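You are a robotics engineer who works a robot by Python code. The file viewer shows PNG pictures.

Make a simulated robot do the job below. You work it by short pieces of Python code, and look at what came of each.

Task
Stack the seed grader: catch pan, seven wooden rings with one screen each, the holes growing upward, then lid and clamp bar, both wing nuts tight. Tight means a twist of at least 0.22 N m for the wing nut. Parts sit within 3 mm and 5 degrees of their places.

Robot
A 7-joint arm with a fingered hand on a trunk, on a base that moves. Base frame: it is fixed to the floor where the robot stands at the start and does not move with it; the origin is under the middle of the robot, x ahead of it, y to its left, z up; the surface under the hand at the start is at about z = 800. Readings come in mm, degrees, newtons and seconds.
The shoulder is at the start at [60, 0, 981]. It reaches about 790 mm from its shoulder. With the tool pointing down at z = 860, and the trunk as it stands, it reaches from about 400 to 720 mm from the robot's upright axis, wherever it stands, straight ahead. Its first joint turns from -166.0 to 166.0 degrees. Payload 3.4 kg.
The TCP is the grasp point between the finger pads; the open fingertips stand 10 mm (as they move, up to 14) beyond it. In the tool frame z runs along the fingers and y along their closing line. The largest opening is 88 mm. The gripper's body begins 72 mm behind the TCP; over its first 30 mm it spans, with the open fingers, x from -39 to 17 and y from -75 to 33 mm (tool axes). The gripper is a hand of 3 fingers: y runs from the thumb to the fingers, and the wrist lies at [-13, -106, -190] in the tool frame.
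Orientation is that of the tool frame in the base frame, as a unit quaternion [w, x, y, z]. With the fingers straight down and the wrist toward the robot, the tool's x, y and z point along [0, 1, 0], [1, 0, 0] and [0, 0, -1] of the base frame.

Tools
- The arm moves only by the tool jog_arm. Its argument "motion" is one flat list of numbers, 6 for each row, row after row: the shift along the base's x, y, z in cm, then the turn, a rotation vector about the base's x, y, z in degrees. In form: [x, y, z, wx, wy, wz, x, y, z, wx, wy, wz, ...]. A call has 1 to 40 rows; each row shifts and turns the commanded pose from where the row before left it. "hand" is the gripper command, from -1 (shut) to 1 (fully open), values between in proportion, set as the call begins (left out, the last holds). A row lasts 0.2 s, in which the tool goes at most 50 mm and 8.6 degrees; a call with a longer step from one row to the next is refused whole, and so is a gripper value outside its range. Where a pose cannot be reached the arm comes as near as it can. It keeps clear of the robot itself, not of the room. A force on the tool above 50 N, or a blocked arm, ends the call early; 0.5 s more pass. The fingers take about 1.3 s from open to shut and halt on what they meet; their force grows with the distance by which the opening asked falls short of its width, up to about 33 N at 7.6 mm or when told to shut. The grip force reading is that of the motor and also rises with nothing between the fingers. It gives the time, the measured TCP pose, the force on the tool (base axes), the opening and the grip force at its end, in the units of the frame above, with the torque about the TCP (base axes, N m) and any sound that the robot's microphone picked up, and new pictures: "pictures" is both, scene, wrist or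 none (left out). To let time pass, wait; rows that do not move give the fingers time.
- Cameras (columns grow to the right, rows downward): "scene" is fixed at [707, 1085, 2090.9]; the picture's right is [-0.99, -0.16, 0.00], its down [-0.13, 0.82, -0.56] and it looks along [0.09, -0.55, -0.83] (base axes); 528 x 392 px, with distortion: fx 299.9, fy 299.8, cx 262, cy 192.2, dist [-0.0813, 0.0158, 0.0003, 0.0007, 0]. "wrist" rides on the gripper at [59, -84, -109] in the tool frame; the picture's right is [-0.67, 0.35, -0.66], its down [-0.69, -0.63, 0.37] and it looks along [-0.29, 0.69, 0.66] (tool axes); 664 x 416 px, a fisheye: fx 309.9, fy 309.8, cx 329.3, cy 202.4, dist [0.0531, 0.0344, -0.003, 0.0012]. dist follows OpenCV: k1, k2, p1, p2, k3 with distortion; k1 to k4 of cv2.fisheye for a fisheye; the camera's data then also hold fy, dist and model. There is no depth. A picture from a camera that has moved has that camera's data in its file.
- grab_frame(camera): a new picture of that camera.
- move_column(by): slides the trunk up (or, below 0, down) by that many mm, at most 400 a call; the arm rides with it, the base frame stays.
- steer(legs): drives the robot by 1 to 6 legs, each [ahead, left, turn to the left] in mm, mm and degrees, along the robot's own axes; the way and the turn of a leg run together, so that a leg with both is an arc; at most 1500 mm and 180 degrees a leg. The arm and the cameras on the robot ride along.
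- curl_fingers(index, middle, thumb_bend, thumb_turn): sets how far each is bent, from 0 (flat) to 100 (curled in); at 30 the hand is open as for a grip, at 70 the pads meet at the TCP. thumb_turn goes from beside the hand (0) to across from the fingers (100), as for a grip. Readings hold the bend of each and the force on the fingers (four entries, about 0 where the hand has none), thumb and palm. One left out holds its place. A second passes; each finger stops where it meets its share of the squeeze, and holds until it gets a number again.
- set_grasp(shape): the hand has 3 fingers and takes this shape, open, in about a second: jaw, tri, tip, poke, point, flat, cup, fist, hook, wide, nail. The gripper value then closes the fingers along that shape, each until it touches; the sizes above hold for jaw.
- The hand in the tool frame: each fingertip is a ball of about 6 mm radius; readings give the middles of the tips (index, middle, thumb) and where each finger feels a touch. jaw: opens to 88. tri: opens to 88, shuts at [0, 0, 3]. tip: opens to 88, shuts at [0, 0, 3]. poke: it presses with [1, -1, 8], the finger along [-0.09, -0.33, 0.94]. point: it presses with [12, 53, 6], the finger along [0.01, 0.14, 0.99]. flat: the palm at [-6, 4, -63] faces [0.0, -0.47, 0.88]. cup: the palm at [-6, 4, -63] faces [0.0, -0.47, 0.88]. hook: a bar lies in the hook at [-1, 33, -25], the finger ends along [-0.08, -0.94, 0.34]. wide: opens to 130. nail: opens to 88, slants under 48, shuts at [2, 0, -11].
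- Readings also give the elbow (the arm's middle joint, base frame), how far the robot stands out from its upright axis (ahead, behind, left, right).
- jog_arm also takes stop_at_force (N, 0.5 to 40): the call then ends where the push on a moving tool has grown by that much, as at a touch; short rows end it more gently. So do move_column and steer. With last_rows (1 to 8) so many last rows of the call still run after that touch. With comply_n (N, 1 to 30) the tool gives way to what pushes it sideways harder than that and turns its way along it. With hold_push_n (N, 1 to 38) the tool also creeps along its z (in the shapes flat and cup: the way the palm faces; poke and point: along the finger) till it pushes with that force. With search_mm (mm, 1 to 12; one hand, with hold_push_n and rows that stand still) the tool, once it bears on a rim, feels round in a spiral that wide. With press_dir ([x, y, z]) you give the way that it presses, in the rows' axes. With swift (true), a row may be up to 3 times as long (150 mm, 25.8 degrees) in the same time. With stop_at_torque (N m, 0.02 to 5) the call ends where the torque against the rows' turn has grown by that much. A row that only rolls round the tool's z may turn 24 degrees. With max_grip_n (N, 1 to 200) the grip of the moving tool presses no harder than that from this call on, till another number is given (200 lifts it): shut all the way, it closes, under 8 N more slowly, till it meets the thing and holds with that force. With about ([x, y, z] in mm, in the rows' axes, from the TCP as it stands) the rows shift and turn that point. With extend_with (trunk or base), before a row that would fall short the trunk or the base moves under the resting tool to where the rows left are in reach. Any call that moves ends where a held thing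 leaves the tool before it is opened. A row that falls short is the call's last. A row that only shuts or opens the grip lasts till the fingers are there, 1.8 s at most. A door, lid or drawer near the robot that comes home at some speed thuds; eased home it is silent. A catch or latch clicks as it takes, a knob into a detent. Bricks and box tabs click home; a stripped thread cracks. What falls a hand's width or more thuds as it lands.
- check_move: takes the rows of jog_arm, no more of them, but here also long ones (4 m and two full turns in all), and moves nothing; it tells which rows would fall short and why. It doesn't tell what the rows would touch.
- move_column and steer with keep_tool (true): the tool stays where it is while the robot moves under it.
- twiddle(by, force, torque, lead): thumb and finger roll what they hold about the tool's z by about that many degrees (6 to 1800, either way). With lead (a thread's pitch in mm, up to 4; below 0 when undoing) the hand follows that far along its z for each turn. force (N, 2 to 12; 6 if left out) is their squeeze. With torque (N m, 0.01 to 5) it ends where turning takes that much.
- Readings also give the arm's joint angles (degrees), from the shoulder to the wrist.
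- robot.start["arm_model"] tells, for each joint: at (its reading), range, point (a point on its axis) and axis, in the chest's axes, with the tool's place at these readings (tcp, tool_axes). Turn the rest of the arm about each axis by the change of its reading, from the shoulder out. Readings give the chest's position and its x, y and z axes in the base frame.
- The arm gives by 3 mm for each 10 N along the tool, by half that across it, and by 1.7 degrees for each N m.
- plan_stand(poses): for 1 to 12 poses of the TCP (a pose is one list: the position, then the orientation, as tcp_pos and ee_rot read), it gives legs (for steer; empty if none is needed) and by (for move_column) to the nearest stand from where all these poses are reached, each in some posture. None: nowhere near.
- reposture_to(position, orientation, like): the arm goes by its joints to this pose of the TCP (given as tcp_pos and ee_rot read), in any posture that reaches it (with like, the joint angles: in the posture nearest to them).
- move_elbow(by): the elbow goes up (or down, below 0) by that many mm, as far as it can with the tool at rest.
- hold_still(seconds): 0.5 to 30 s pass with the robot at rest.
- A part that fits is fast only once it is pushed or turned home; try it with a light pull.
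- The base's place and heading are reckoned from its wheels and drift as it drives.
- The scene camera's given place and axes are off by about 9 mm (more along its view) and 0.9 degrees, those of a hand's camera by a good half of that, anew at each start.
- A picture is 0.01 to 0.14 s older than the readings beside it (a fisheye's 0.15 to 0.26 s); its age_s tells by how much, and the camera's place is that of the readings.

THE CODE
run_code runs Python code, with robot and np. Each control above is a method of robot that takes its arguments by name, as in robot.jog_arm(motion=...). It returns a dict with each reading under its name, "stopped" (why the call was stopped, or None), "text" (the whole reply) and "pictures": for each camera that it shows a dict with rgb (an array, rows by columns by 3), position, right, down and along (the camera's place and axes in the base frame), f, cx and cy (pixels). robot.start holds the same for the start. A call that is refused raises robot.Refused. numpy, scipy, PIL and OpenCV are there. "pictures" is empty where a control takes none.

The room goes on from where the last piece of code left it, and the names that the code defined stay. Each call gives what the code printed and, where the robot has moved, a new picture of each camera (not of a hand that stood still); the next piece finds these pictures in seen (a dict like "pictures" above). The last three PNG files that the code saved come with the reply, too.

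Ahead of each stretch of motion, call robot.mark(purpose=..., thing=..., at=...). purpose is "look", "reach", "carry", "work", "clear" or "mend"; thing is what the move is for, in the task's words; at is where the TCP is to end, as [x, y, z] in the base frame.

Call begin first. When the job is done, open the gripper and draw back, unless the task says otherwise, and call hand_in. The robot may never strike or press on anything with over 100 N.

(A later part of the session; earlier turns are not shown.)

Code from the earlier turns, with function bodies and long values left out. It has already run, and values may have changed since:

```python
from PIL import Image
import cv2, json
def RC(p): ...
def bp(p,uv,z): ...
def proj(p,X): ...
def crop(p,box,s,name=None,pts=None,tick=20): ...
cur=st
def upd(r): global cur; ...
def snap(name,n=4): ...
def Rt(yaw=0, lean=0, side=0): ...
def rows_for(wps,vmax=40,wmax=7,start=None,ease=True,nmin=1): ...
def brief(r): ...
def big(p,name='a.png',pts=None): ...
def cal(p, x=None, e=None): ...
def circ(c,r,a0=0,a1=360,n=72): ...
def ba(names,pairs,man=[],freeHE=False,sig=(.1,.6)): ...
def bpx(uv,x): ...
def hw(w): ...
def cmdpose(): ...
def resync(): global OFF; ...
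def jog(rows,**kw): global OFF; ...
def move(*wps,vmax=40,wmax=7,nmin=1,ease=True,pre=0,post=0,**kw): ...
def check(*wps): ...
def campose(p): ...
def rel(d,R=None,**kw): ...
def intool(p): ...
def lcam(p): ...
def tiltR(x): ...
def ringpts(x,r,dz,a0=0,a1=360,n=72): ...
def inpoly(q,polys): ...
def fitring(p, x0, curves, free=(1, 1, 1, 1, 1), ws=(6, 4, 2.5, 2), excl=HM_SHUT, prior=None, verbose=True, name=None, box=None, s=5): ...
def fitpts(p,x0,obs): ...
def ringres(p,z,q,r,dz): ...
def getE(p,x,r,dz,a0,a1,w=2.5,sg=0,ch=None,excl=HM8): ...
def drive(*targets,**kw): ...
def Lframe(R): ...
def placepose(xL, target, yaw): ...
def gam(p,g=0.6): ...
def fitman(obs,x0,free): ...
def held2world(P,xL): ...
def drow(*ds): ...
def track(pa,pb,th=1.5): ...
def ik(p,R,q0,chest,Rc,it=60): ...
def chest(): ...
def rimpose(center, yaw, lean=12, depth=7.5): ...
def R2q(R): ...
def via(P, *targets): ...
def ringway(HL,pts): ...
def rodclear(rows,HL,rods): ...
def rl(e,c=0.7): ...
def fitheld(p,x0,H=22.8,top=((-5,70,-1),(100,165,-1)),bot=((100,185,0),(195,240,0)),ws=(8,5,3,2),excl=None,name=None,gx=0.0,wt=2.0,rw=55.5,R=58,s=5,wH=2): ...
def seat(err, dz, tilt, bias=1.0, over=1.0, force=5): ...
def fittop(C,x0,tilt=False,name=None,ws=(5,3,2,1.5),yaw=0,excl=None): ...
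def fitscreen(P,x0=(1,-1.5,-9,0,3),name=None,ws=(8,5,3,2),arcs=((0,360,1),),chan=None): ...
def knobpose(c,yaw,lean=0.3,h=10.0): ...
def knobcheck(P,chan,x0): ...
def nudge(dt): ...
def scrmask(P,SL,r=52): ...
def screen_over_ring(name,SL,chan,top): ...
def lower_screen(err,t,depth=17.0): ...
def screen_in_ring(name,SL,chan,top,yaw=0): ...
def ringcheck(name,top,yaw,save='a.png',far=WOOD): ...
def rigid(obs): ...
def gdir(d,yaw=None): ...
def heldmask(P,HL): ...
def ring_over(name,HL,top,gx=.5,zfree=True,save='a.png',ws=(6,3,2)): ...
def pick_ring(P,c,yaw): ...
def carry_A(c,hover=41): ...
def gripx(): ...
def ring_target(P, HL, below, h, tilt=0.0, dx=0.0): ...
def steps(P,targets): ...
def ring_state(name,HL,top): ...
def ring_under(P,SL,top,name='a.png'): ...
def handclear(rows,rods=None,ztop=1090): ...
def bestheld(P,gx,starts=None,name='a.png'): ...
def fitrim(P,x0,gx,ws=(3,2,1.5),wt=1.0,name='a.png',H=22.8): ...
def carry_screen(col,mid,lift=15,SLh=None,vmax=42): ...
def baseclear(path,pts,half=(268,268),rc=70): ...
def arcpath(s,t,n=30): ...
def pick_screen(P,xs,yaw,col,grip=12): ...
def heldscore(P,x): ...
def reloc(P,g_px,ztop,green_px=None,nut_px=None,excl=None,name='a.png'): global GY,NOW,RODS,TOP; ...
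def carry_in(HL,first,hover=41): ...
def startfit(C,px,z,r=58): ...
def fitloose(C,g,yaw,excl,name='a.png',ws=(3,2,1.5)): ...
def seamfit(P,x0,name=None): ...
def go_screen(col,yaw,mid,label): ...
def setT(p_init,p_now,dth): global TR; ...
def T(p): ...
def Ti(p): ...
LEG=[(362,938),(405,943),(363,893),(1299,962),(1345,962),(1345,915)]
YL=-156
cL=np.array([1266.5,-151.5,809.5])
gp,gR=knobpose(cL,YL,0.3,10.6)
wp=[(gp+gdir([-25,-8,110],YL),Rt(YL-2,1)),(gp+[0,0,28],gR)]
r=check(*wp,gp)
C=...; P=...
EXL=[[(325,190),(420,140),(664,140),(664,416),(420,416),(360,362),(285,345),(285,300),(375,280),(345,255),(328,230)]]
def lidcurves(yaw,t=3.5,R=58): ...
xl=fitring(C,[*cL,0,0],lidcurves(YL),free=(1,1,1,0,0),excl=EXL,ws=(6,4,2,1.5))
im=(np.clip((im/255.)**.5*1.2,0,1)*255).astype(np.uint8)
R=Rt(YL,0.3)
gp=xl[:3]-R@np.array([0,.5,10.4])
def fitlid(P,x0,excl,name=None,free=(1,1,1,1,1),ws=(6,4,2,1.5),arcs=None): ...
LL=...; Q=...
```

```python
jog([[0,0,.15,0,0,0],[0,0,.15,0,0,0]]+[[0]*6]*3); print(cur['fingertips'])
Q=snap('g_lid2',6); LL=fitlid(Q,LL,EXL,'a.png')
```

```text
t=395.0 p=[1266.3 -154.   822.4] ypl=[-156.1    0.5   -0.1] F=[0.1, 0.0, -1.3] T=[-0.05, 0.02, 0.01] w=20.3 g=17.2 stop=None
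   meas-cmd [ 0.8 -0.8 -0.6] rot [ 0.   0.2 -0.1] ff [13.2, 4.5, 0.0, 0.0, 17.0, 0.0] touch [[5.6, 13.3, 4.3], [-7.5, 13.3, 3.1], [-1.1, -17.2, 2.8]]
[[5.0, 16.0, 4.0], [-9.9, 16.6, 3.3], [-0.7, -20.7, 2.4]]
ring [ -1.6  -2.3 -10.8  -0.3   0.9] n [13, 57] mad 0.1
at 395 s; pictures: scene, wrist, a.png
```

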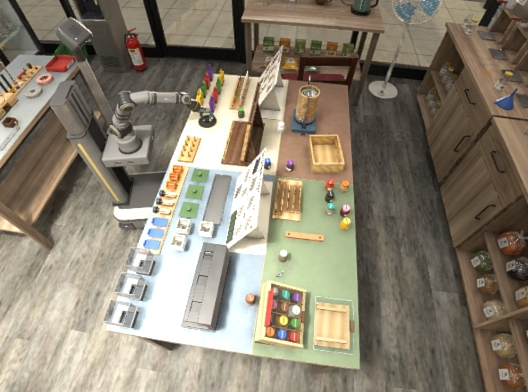

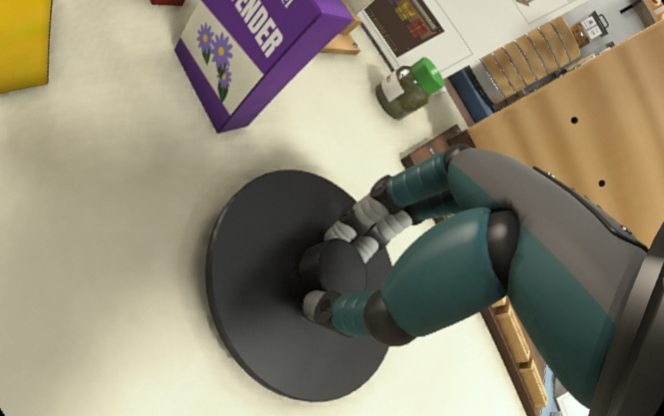

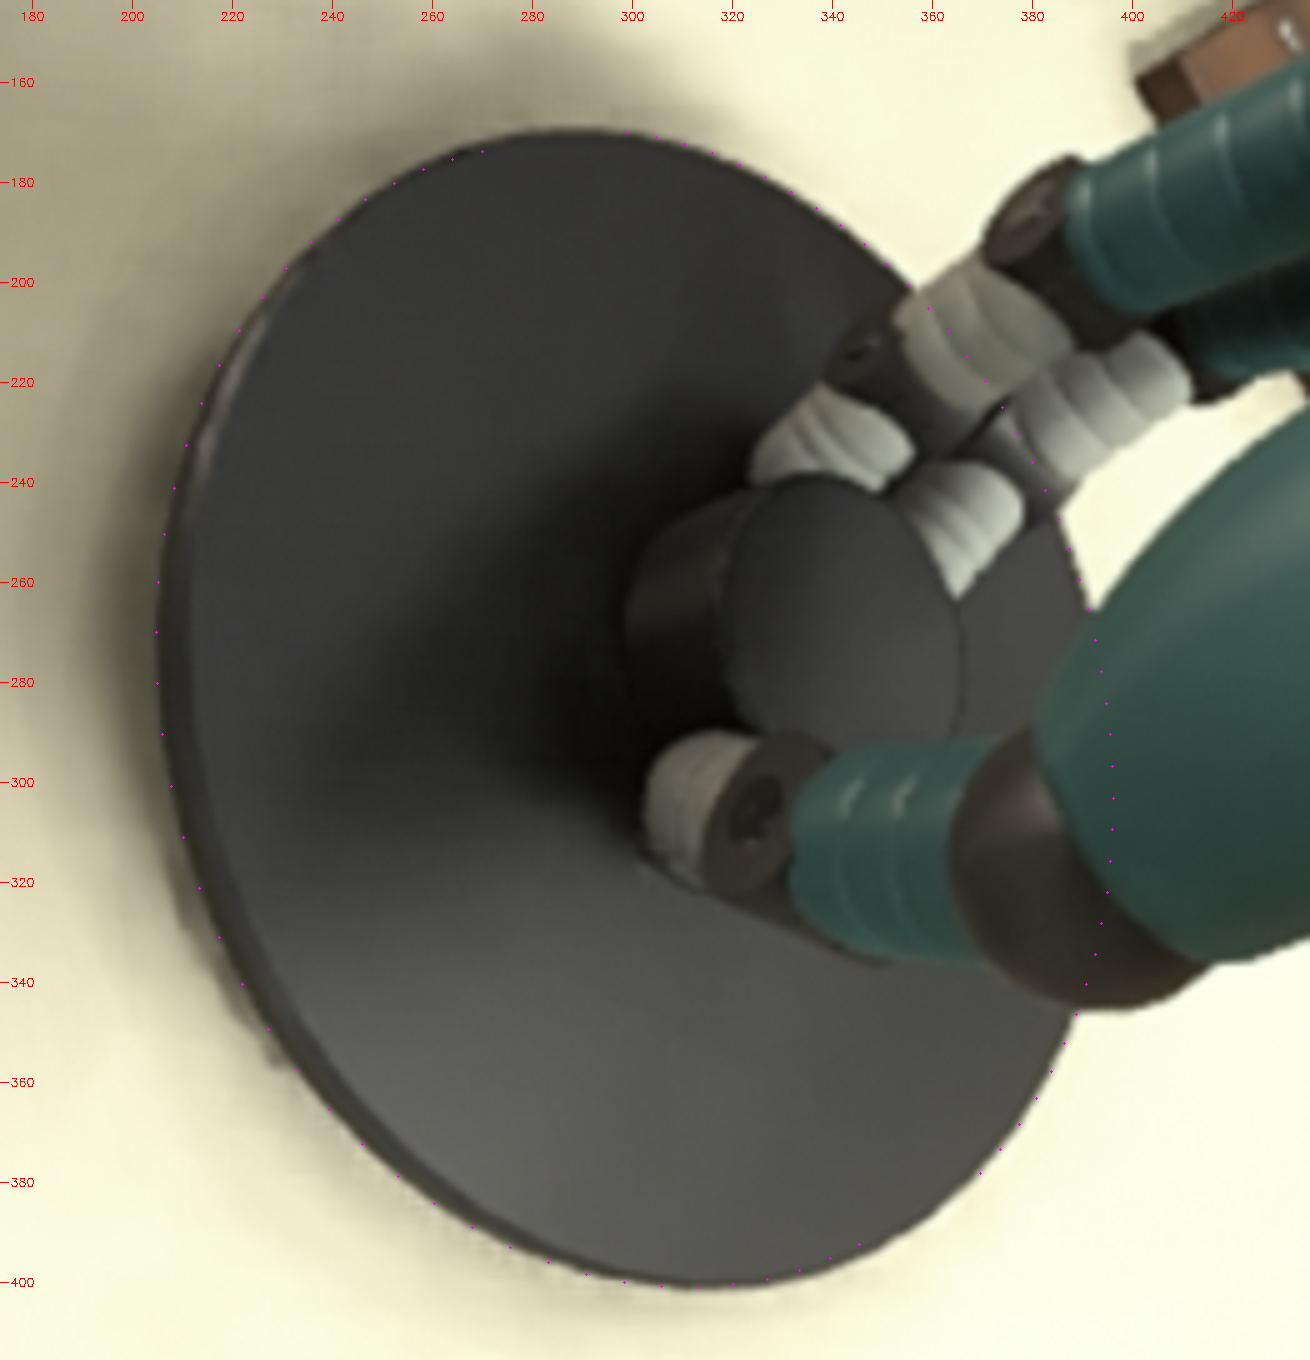

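```python
d=cmdpose()[1]@np.array([-2.4,-1.0,-.8])
jog([[0]*6,[0]*6,[*(d/10),0,0,0],[0]*6,[0]*6],hand=hw(38))
Q=snap('k_lid2',6); L2=fitlid(Q,[0,0,-11.5,0,0.3],EXL,None,free=(1,1,1,0,0))
if -1.2<L2[1]<1.6 and -13.5<L2[2]<-10.5:
    jog([[0]*6]*3,hand=-1,max_grip_n=14); print(cur['fingertips'])
    Q=snap('g_lid3',6); LL=fitlid(Q,L2,EXL,'a.png')
```

```text
t=397.0 p=[1266.7 -151.7  824.6] ypl=[-156.1    0.5   -0.1] F=[0.6, -0.6, -0.6] T=[0.01, 0.02, 0.02] w=37.9 g=0.1 stop=None
   meas-cmd [ 1.3 -1.1  0.8] rot [ 0.   0.2 -0.1] ff [0.0, 0.0, 0.1, 0.0, 0.0, 0.0] touch None
ring [ -1.2  -0.  -12.3   0.    0.3] n [14, 57] mad 0.17
t=398.5 p=[1266.6 -151.7  824.4] ypl=[-156.1    0.5   -0.1] F=[-0.6, -0.4, 0.6] T=[-0.02, 0.03, 0.0] w=25.0 g=14.0 stop=None
   meas-cmd [ 1.2 -1.1  0.6] rot [ 0.   0.2 -0.1] ff [8.3, 4.0, 0.1, 0.0, 12.2, 0.0] touch [[5.0, 15.8, 3.0], [-7.1, 15.1, 2.6], [-0.6, -15.6, 1.5]]
[[4.1, 19.5, 2.8], [-8.8, 18.2, 3.1], [0.2, -18.4, 2.1]]
ring [  0.6   0.1 -10.8  -1.4   0.9] n [12, 62] mad 0.21
at 399 s; pictures: scene, wrist, a.png
```

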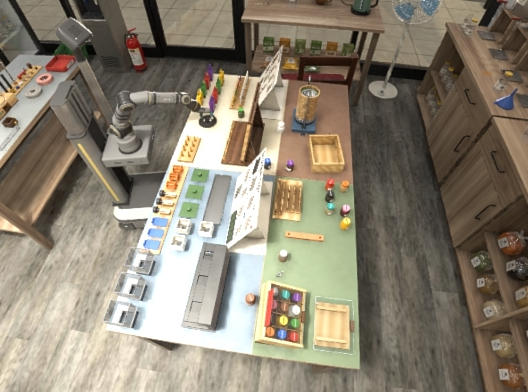

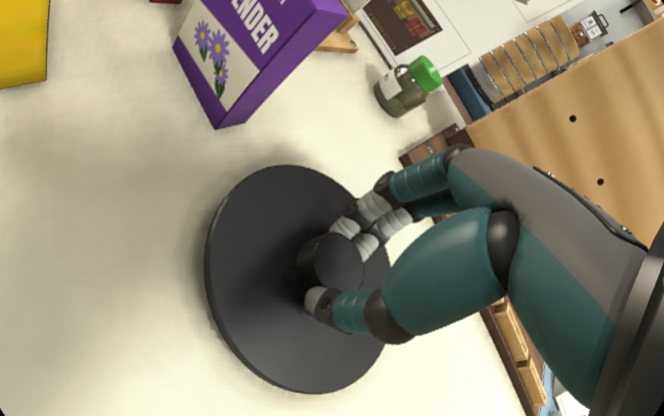

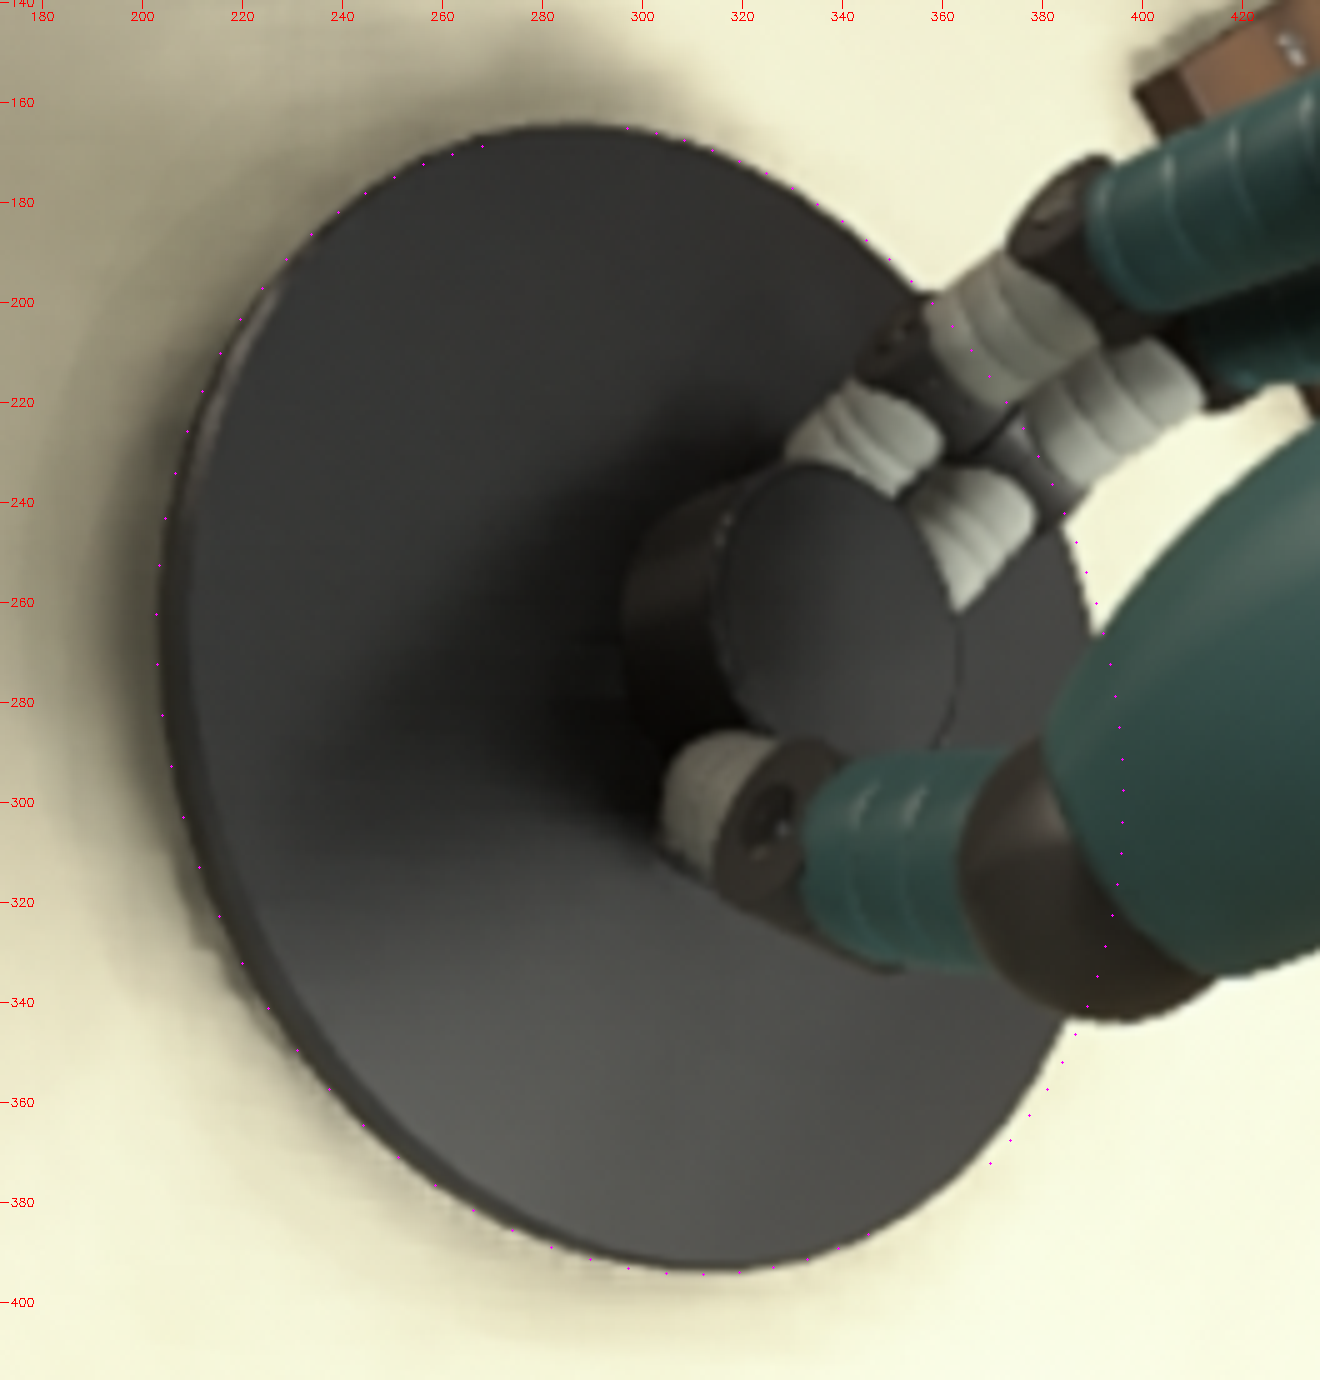

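```python
EXL=[[(347,193),(380,163),(664,140),(664,416),(420,416),(394,348),(345,338),(300,312),(300,284),(378,280),(394,264),(388,246),(345,262),(324,232)]]
LL=fitlid(Q,LL,EXL,None)
robot.mark(purpose='carry',thing='lid',at=[*T((670,-372)).tolist(),1054])
p,R=cmdpose(); bx,by,bh=cur['robot x, y, heading']
trav=np.r_[bx,by,0]+gdir([415,0,1085],bh)
wp=[(p+[0,0,15],R),(p+gdir([-25,-20,110],YL),Rt(YL-2,.5)),(trav,Rt(bh,.5))]
r=check(*wp)
if 'every row' in r['text']:
    move(*wp,vmax=40,post=2); print(cur['joint angles'],cur['fingertips'])
    Q=snap('c_lid',6); LL=fitlid(Q,LL,EXL,'a.png')
```

```text
ring [  0.9   0.1 -11.8  -0.3   0.6] n [29, 58] mad 0.13
every row is in reach
fingertips at the last pose, as now bent (base frame): [[1363.0, -48.0, 1081.0], [1360.0, -34.0, 1081.0], [1398.0, -32.0, 1081.0]]
t=401.7 p=[1378.7  -37.7 1082.1] ypl=[-163.4    0.7   -0. ] F=[0.1, 0.4, -1.6] T=[0.0, 0.02, 0.0] w=24.4 g=13.9 stop=None
   meas-cmd [-0.1 -0.  -2.5] rot [-0.   0.2 -0. ] ff [8.4, 3.7, 0.0, 0.0, 12.2, 0.1] touch [[5.0, 16.8, 3.0], [-7.1, 14.5, 3.1], [0.4, -14.2, 1.9]]
[-67.7, -26.6, -43.2, 87.3, -32.0, 76.0, 19.4] [[6.1, 18.8, 2.6], [-8.8, 18.2, 3.1], [0.2, -18.4, 2.1]]
ring [  0.7  -0.1 -12.   -1.2   1. ] n [20, 58] mad 0.17
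at 402 s; pictures: scene, wrist, a.png
```

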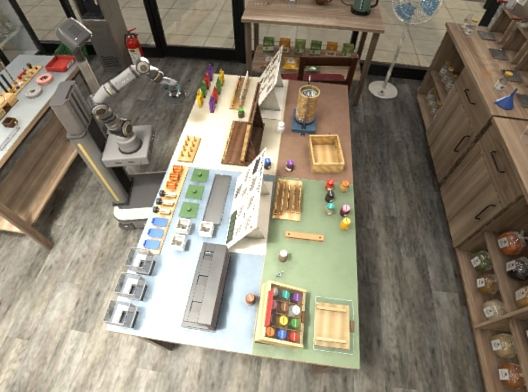

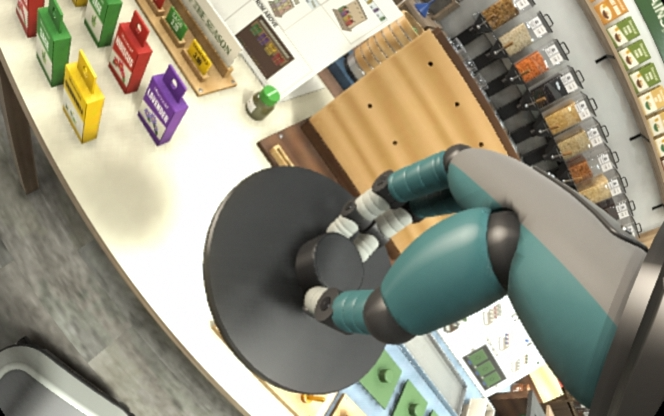

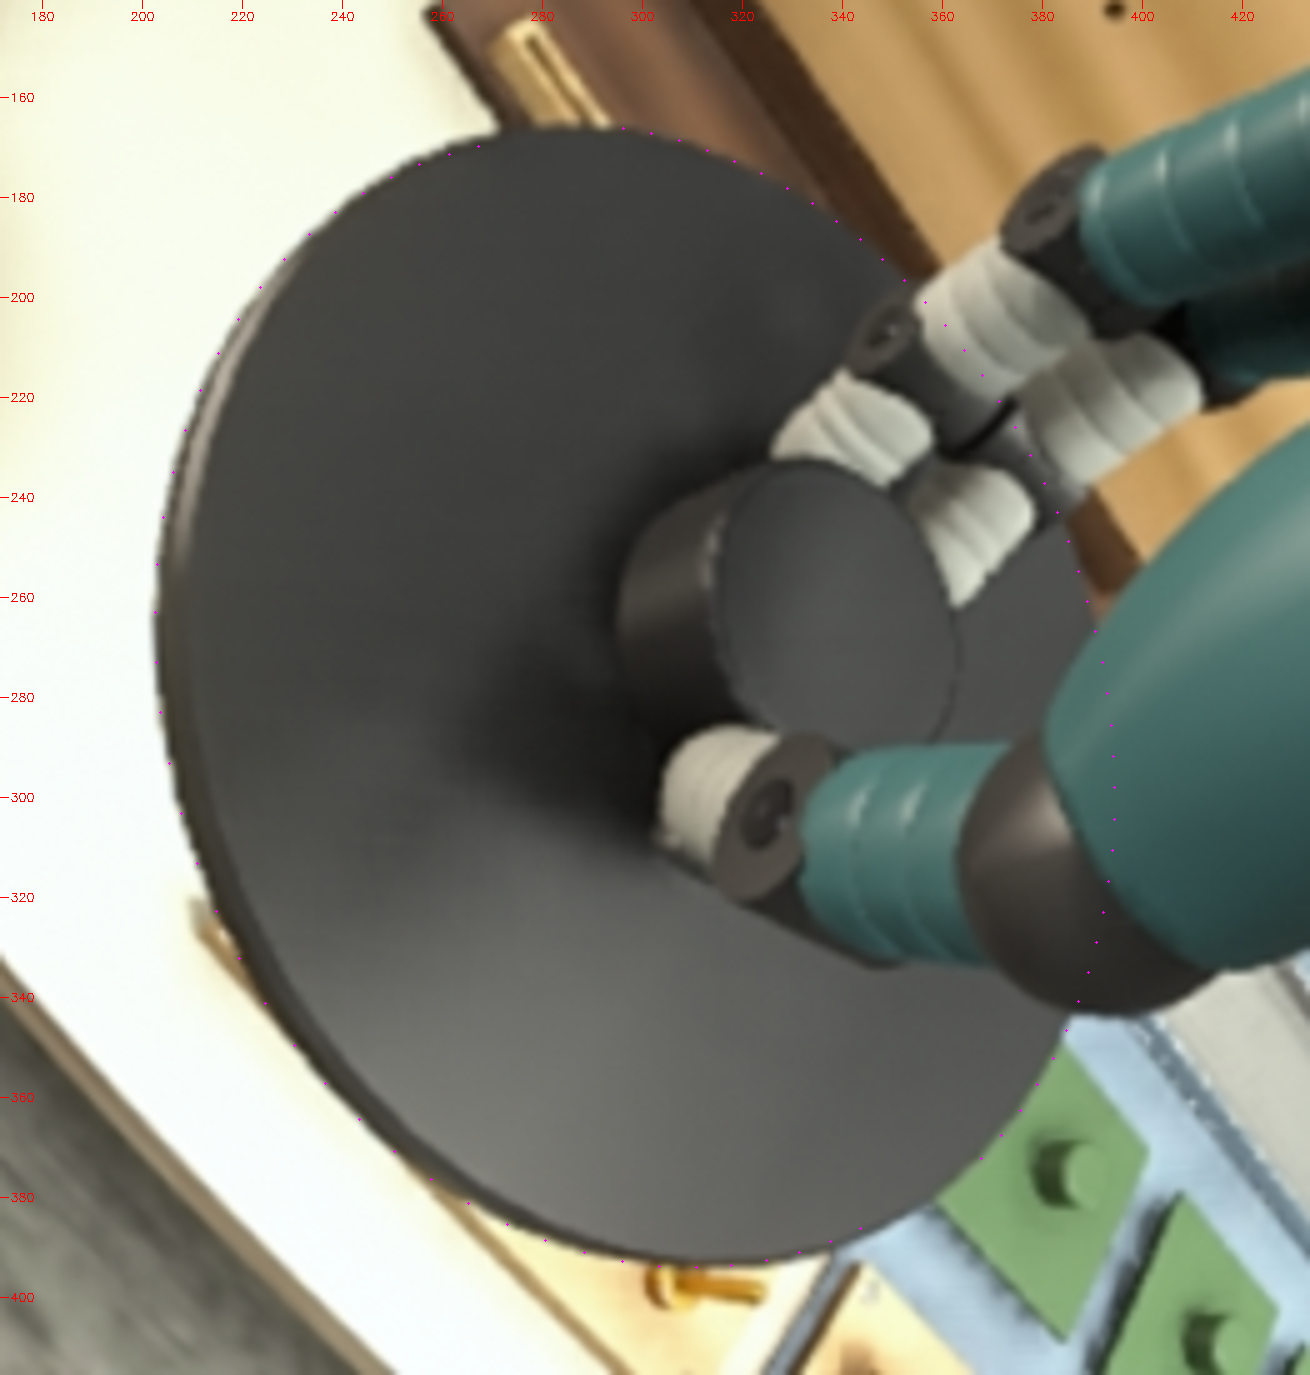

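```python
print(T((1264,-265)),xl[:2])
def leg(t,name,show=True):
    global LL
    r=drive(T(t)); print('table frame',Ti(cur['robot x, y, heading']).round(),round(cur['robot x, y, heading'][2]-TR[2],1),cur['finger forces'])
    P=snap(name,4); LL=fitlid(P,LL,EXL,None)
    if show: big(P,'a.png')
    return P
P=leg((1755,1010,-176),'v1')
```

```text
[1275.6 -158.8] [1266.9 -152.5]
[[-143.1, -1052.2, -9.85]]
t=407.0 p=[1303.8 1110.3 1081.2] ypl=[-174.1    0.7   -0.1] F=[0.1, 0.1, -0.9] T=[-0.02, 0.01, 0.0] w=24.4 g=13.3 stop=None
   base [1716.6, 1155.6, -174.4] [467.0, 279.0, 276.0, 277.0] [-67.7, -26.6, -43.4, 87.4, -32.0, 75.8, 19.3]
table frame [1768. 1027.] -177.1 [9.3, 4.3, 0.0, 0.0, 12.9, 0.0]
ring [  0.2  -0.9 -11.3  -0.5  -0.3] n [13, 58] mad 0.11
at 407 s; pictures: scene, wrist, a.png
```

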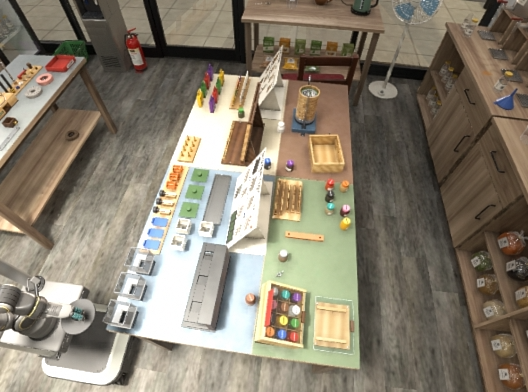

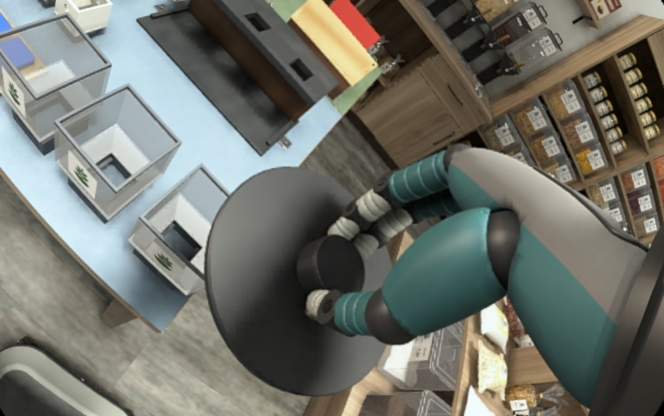

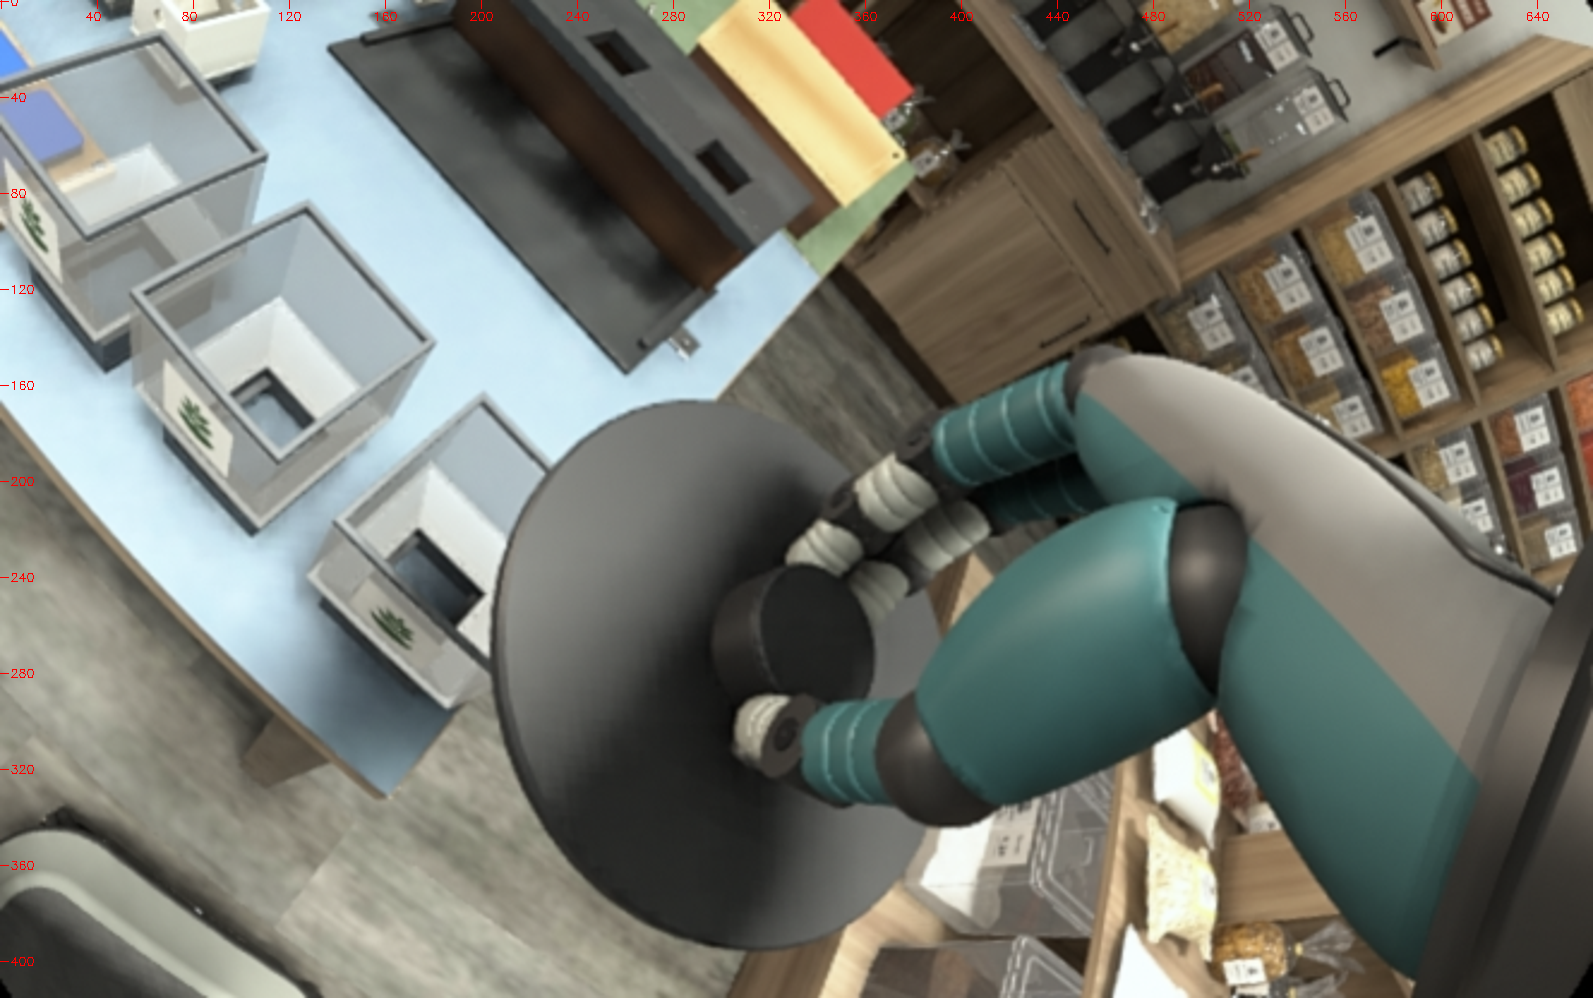

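```python
C=cal(P); cn=bp(C,[[162,331],[342,115],[382,73]],800); th=np.degrees(np.arctan2(*(cn[0]-cn[1])[[1,0]])); print(cn,th,[Ti(q) for q in cn])
old=TR
setT((1360,990),cn[0],(old[2]+th-1.7)/2); print(TR[2],old[2])
obst=[T(q) for q in LEG]+[T((x,1780+x*.025)) for x in range(20,1260,40)]
t=(1345,1395,-88.6); cl=baseclear(arcpath(cur['robot x, y, heading'],T(t)),obst); print(cl)
if cl>50 and abs(TR[2]-old[2])<1.5:
    P=leg(t,'v2',False)
    P=leg((385,1378,-88.6),'v3')
```

```text
[[1326.1 1110.9  800. ]
 [ 730.3 1070.1  800. ]
 [ 325.2 1046.5  800. ]] 3.9214242185352948 [array([1375.3, 1000.9]), array([778.2, 988.6]), array([372.5, 984.5])]
2.4855758274603184 2.749727436385342
127.14841397764437
[[-0.9, -614.0, 88.29]]
t=411.1 p=[1334.7 1096.7 1082. ] ypl=[-86.4   0.7  -0.1] F=[0.4, 0.1, -0.7] T=[0.01, 0.02, 0.02] w=24.3 g=13.7 stop=None
   base [1307.4, 1515.0, -86.8] [467.0, 270.0, 273.0, 281.0] [-67.7, -26.6, -43.4, 87.4, -32.0, 75.8, 19.3]
table frame [1359. 1394.] -89.3 [8.8, 4.0, 0.1, 0.0, 12.2, 0.1]
ring [  0.4  -0.6 -12.   -0.7  -0.1] n [25, 53] mad 0.12
[[-1.5, -974.0, 0.69]]
t=416.1 p=[ 363.6 1035.5 1081.7] ypl=[-85.4   0.7  -0.1] F=[0.7, 0.2, -0.4] T=[0.02, 0.0, 0.0] w=24.3 g=14.0 stop=None
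   base [329.7, 1451.7, -85.8] [467.0, 270.0, 266.0, 279.0] [-67.7, -26.6, -43.4, 87.4, -32.0, 75.8, 19.3]
table frame [ 379. 1374.] -88.3 [9.0, 3.6, 0.0, 0.0, 12.0, 0.1]
ring [  0.2  -0.4 -12.2  -0.1   0.5] n [19, 57] mad 0.2
at 416 s; pictures: scene, wrist, a.png
```

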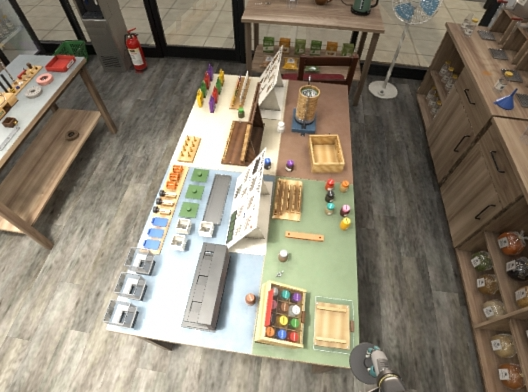

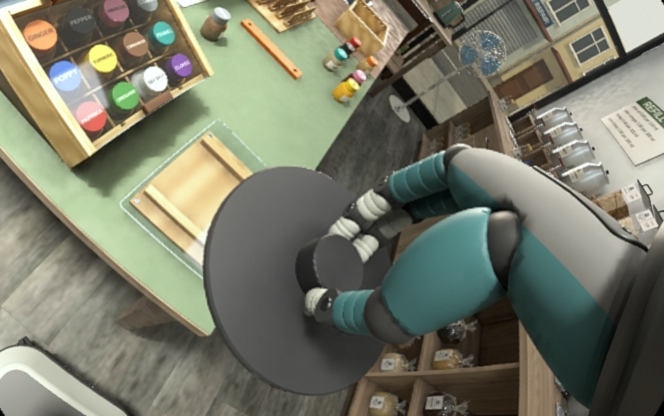

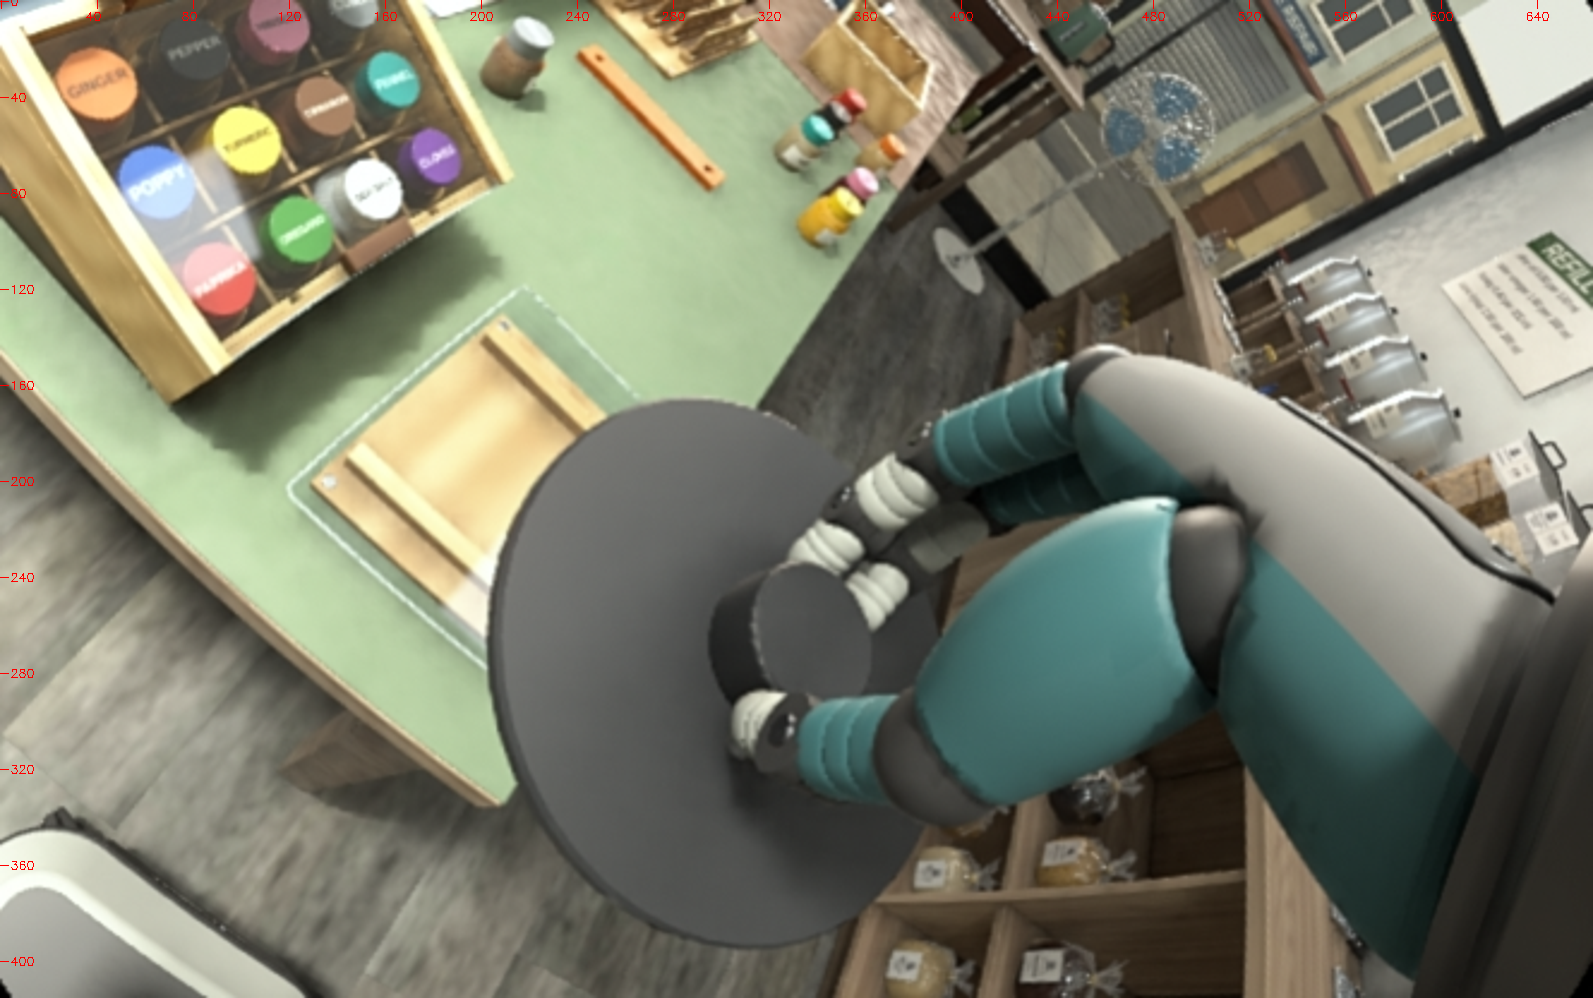

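```python
C=cal(P); cn=bp(C,[[210,333],[317,167],[407,35],[0,146]],800); th=np.degrees(np.arctan2(*(cn[0]-cn[2])[[1,0]]))-90; th2=np.degrees(np.arctan2(*(cn[3]-cn[0])[[1,0]])); print(cn,th,th2,[Ti(q) for q in cn])
old=TR; setT((343,962),cn[0],(old[2]+(th+th2)/2-1.55)/2); print(TR[2],old[2])
obst=[T(q) for q in LEG]+[T((x,1780+x*.025)) for x in range(20,1260,40)]
t=(-10,990,1.4); cl=baseclear(arcpath(cur['robot x, y, heading'],T(t)),obst); print(cl)
if cl>50 and abs(TR[2]-old[2])<1.5:
    P=leg(t,'v4',False)
    leg((82,-395,1.4),'v5',False); upd(robot.hold_still(seconds=0.5)); P=snap('v5',6); LL=fitlid(P,LL,EXL); big(P,'a.png')
```

```text
[[ 313.2 1022.2  800. ]
 [ 345.4  662.   800. ]
 [ 465.2 -636.   800. ]
 [ 644.6 1057.1  800. ]] 5.238091319363605 6.011933884076994 [array([344.2, 945.3]), array([360.8, 584.1]), array([ 424.2, -718. ]), array([676.8, 965.8])]
3.280294214590309 2.4855758274603184
97.99410886154328
[[-8.1, -624.2, 90.48]]
t=420.5 p=[ 383.5 1092.9 1082.7] ypl=[ 9.2  0.7 -0.1] F=[-0.2, 0.2, -0.6] T=[-0.01, -0.02, 0.02] w=24.4 g=14.0 stop=None
   base [-33.5, 1025.8, 9.1] [467.0, 274.0, 275.0, 278.0] [-67.7, -26.6, -43.4, 87.4, -32.0, 75.8, 19.3]
table frame [ -3. 985.] 5.8 [8.5, 4.8, 0.0, 0.0, 11.9, 0.0]
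ring [  0.4  -0.5 -11.8  -0.   -0.1] n [21, 61] mad 0.16
[[-2.1, -1383.4, -4.42]]
t=427.4 p=[ 564.6 -331.6 1080.9] ypl=[ 5.9  0.7 -0.1] F=[-0.2, 0.1, -0.4] T=[0.0, -0.01, 0.03] w=23.7 g=13.7 stop=None
   base [151.1, -373.7, 6.0] [466.0, 274.0, 268.0, 268.0] [-67.7, -26.6, -43.4, 87.4, -32.0, 75.8, 19.3]
table frame [ 101. -422.] 2.7 [9.4, 4.0, 0.0, 0.0, 12.4, 0.1]
ring [  0.2   0.7 -11.9   0.7  -0.4] n [30, 59] mad 0.18
ring [  0.5   0.4 -12.2   0.8  -0.6] n [29, 58] mad 0.14
at 428 s; pictures: scene, wrist, a.png
```

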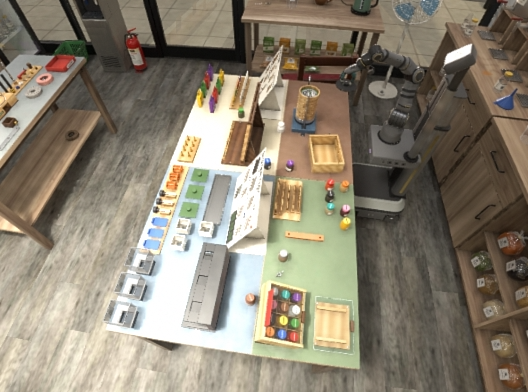

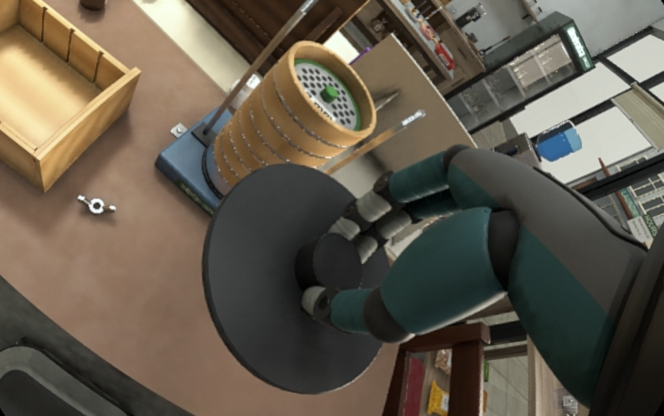

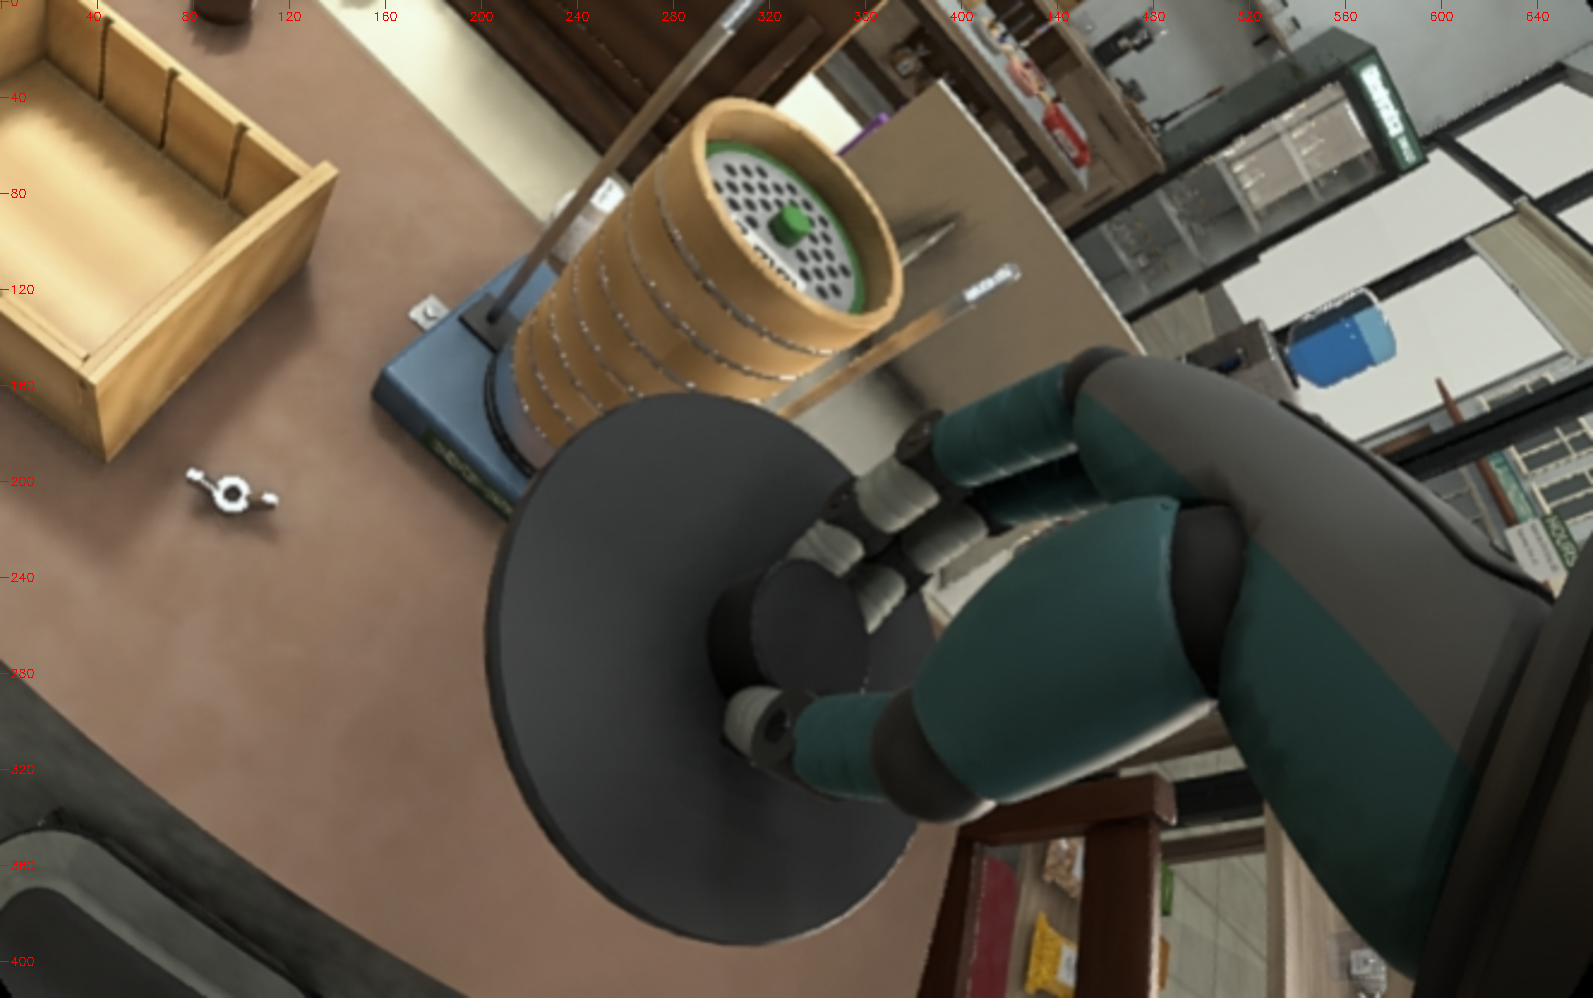

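```python
MAP={'G':np.array([691.2,-284.2]),'nut':np.array([522.3,-198.6])}
C=cal(P); g=bp(C,[[332,91]],1038.3)
x=fitring(C,[*g,0,0],[(58,0,-90,90,-1),(58,0,100,260,-1),(52.2,0,0,360,1)],free=(1,1,0,0,0),excl=EXL,ws=(6,4,3,2),name='a.png')
x3=fitring(C,x,[(58,0,-90,90,-1),(58,0,100,260,-1),(52.2,0,0,360,1)],free=(1,1,1,0,0),excl=EXL,ws=(2,))
nut=bp(C,[[96.5,206]],810); NOW,th=rigid({'G':x[:2],'nut':nut[:2]}); GY=4.9+th; TOP=np.r_[x[:2],1038.3]
RODS=[TOP[:2]+gdir([0,s*75.5,0])[:2] for s in (1,-1)]; print(GY,TOP,RODS,nut)
print('rodL foot',bp(C,[[205,132]],846),'rodR top',bp(C,[[421,113.5]],1085))
zt=TOP[2]; G=lambda a,l,z:np.r_[TOP[:2],0]+gdir([a,l,z])
LLh=np.array([.5,.3,-12,0.3,0])
wp=[placepose(LLh,q,GY) for q in (G(-85,-3,zt+32),G(-12,0,zt+27),G(0,0,zt+18))]
rows=rows_for(wp,38,start=cmdpose()); print(len(rows),rodclear(rows,LLh,RODS)); r=check(*wp,placepose(LLh,G(0,0,zt+3),GY))
```

```text
ring [ 753.3 -257.2 1038.3    0.     0. ] n [57, 62, 132] mad 0.5
ring [ 756.7 -257.  1036.1    0.     0. ] n [57, 62, 132] mad 0.25
turn 2.39 res [[0.4, -0.2], [-0.4, 0.2]]
7.293866305321208 [ 753.3 -257.2 1038.3] [array([ 743.7, -182.3]), array([ 762.9, -332.1])] [ 581.7 -179.1  810. ]
rodL foot [ 746.6 -184.9  846. ] rodR top [ 770.  -328.7 1085. ]
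7 13.499999999999801
would fall short: row 6 (row 6: the arm is stretched; short by 16.0 mm and 0.0 degrees; another posture of the arm reaches the last pose; with extend_with the robot looks for a place from which the rows are in reach)
fingertips at the last pose, as now bent (base frame): [[771.0, -250.0, 1051.0], [771.0, -264.0, 1051.0], [734.0, -259.0, 1051.0]]
at 428 s; pictures: scene, wrist, a.png
```

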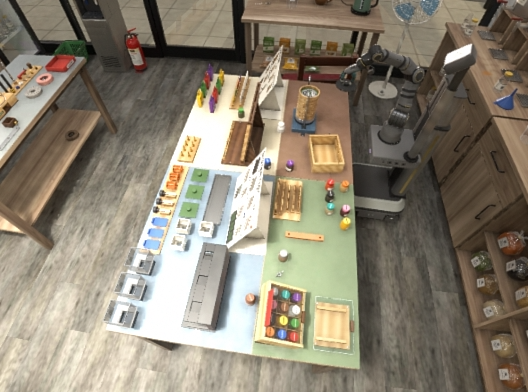

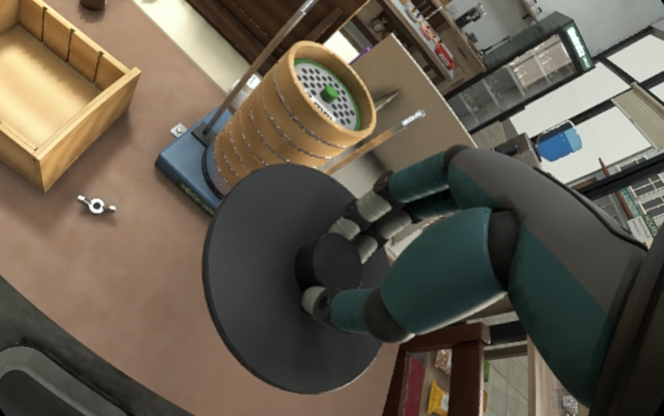

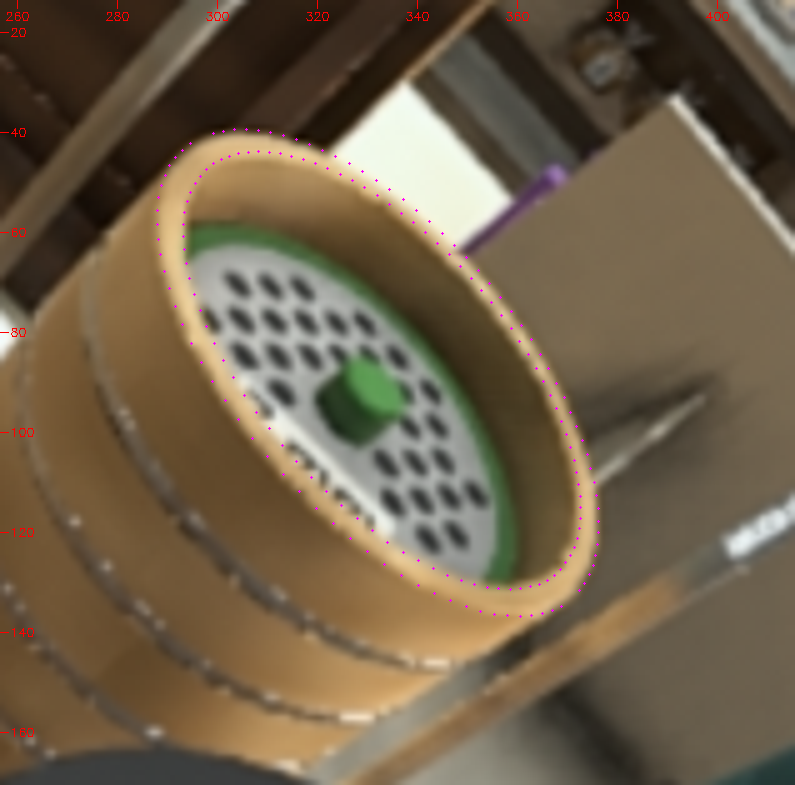

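```python
TOP=np.array([754.8,-257.1,1037.6]); zt=TOP[2]; RODS=[TOP[:2]+gdir([0,s*75.5,0])[:2] for s in (1,-1)]
r=upd(robot.move_column(by=90,keep_tool=True)); brief(r); print(r['stopped'],r['joint angles']); resync()
wp=[placepose(LLh,q,GY) for q in (G(-85,-3,zt+32),G(-12,0,zt+27),G(0,0,zt+18))]
rows=rows_for(wp,38,start=cmdpose()); print(len(rows),rodclear(rows,LLh,RODS)); r=check(*wp,placepose(LLh,G(0,0,zt+3),GY))
if 'every row' in r['text']:
    robot.mark(purpose='carry',thing='lid',at=G(0,0,zt+16).tolist())
    jog(np.vstack([rows,np.zeros((2,6))])); print(cur['joint angles'])
    P=snap('l_over',6); LL=fitlid(P,LL,EXL,'a.png'); print(held2world(P,LL)); big(P,'b.png')
```

```text
t=429.9 p=[ 565.2 -329.8 1080.7] ypl=[ 5.9  0.7 -0.1] F=[0.0, 0.4, -1.1] T=[-0.03, 0.03, 0.01] w=24.3 g=14.2 stop=None
None [-62.5, -33.1, -42.0, 108.8, -37.3, 62.0, 25.9]
7 13.499999999999972
every row is in reach
fingertips at the last pose, as now bent (base frame): [[771.0, -252.0, 1051.0], [772.0, -266.0, 1051.0], [736.0, -262.0, 1052.0]]
t=432.5 p=[ 755.4 -257.6 1065.3] ypl=[ 7.5 -0.  -0.2] F=[-0.4, -0.7, -1.2] T=[-0.03, 0.01, 0.0] w=23.1 g=13.7 stop=None
   meas-cmd [ 1.1 -0.2 -2.3] rot [0.1 0.  0.2] ff [8.9, 4.1, 0.0, 0.1, 12.1, 0.0] touch [[4.5, 16.0, 3.2], [-8.4, 14.5, 3.8], [-1.4, -14.6, 2.8]]
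[-37.5, 36.0, -59.9, 58.3, 39.1, 63.9, -13.6]
ring [  0.3  -0.3 -12.2   0.6  -0.8] n [17, 59] mad 0.24
(array([ 755.6, -258.5, 1052.3]), array([ 0.4, -0.6]))
at 432 s; pictures: scene, wrist, a.png, b.png
```

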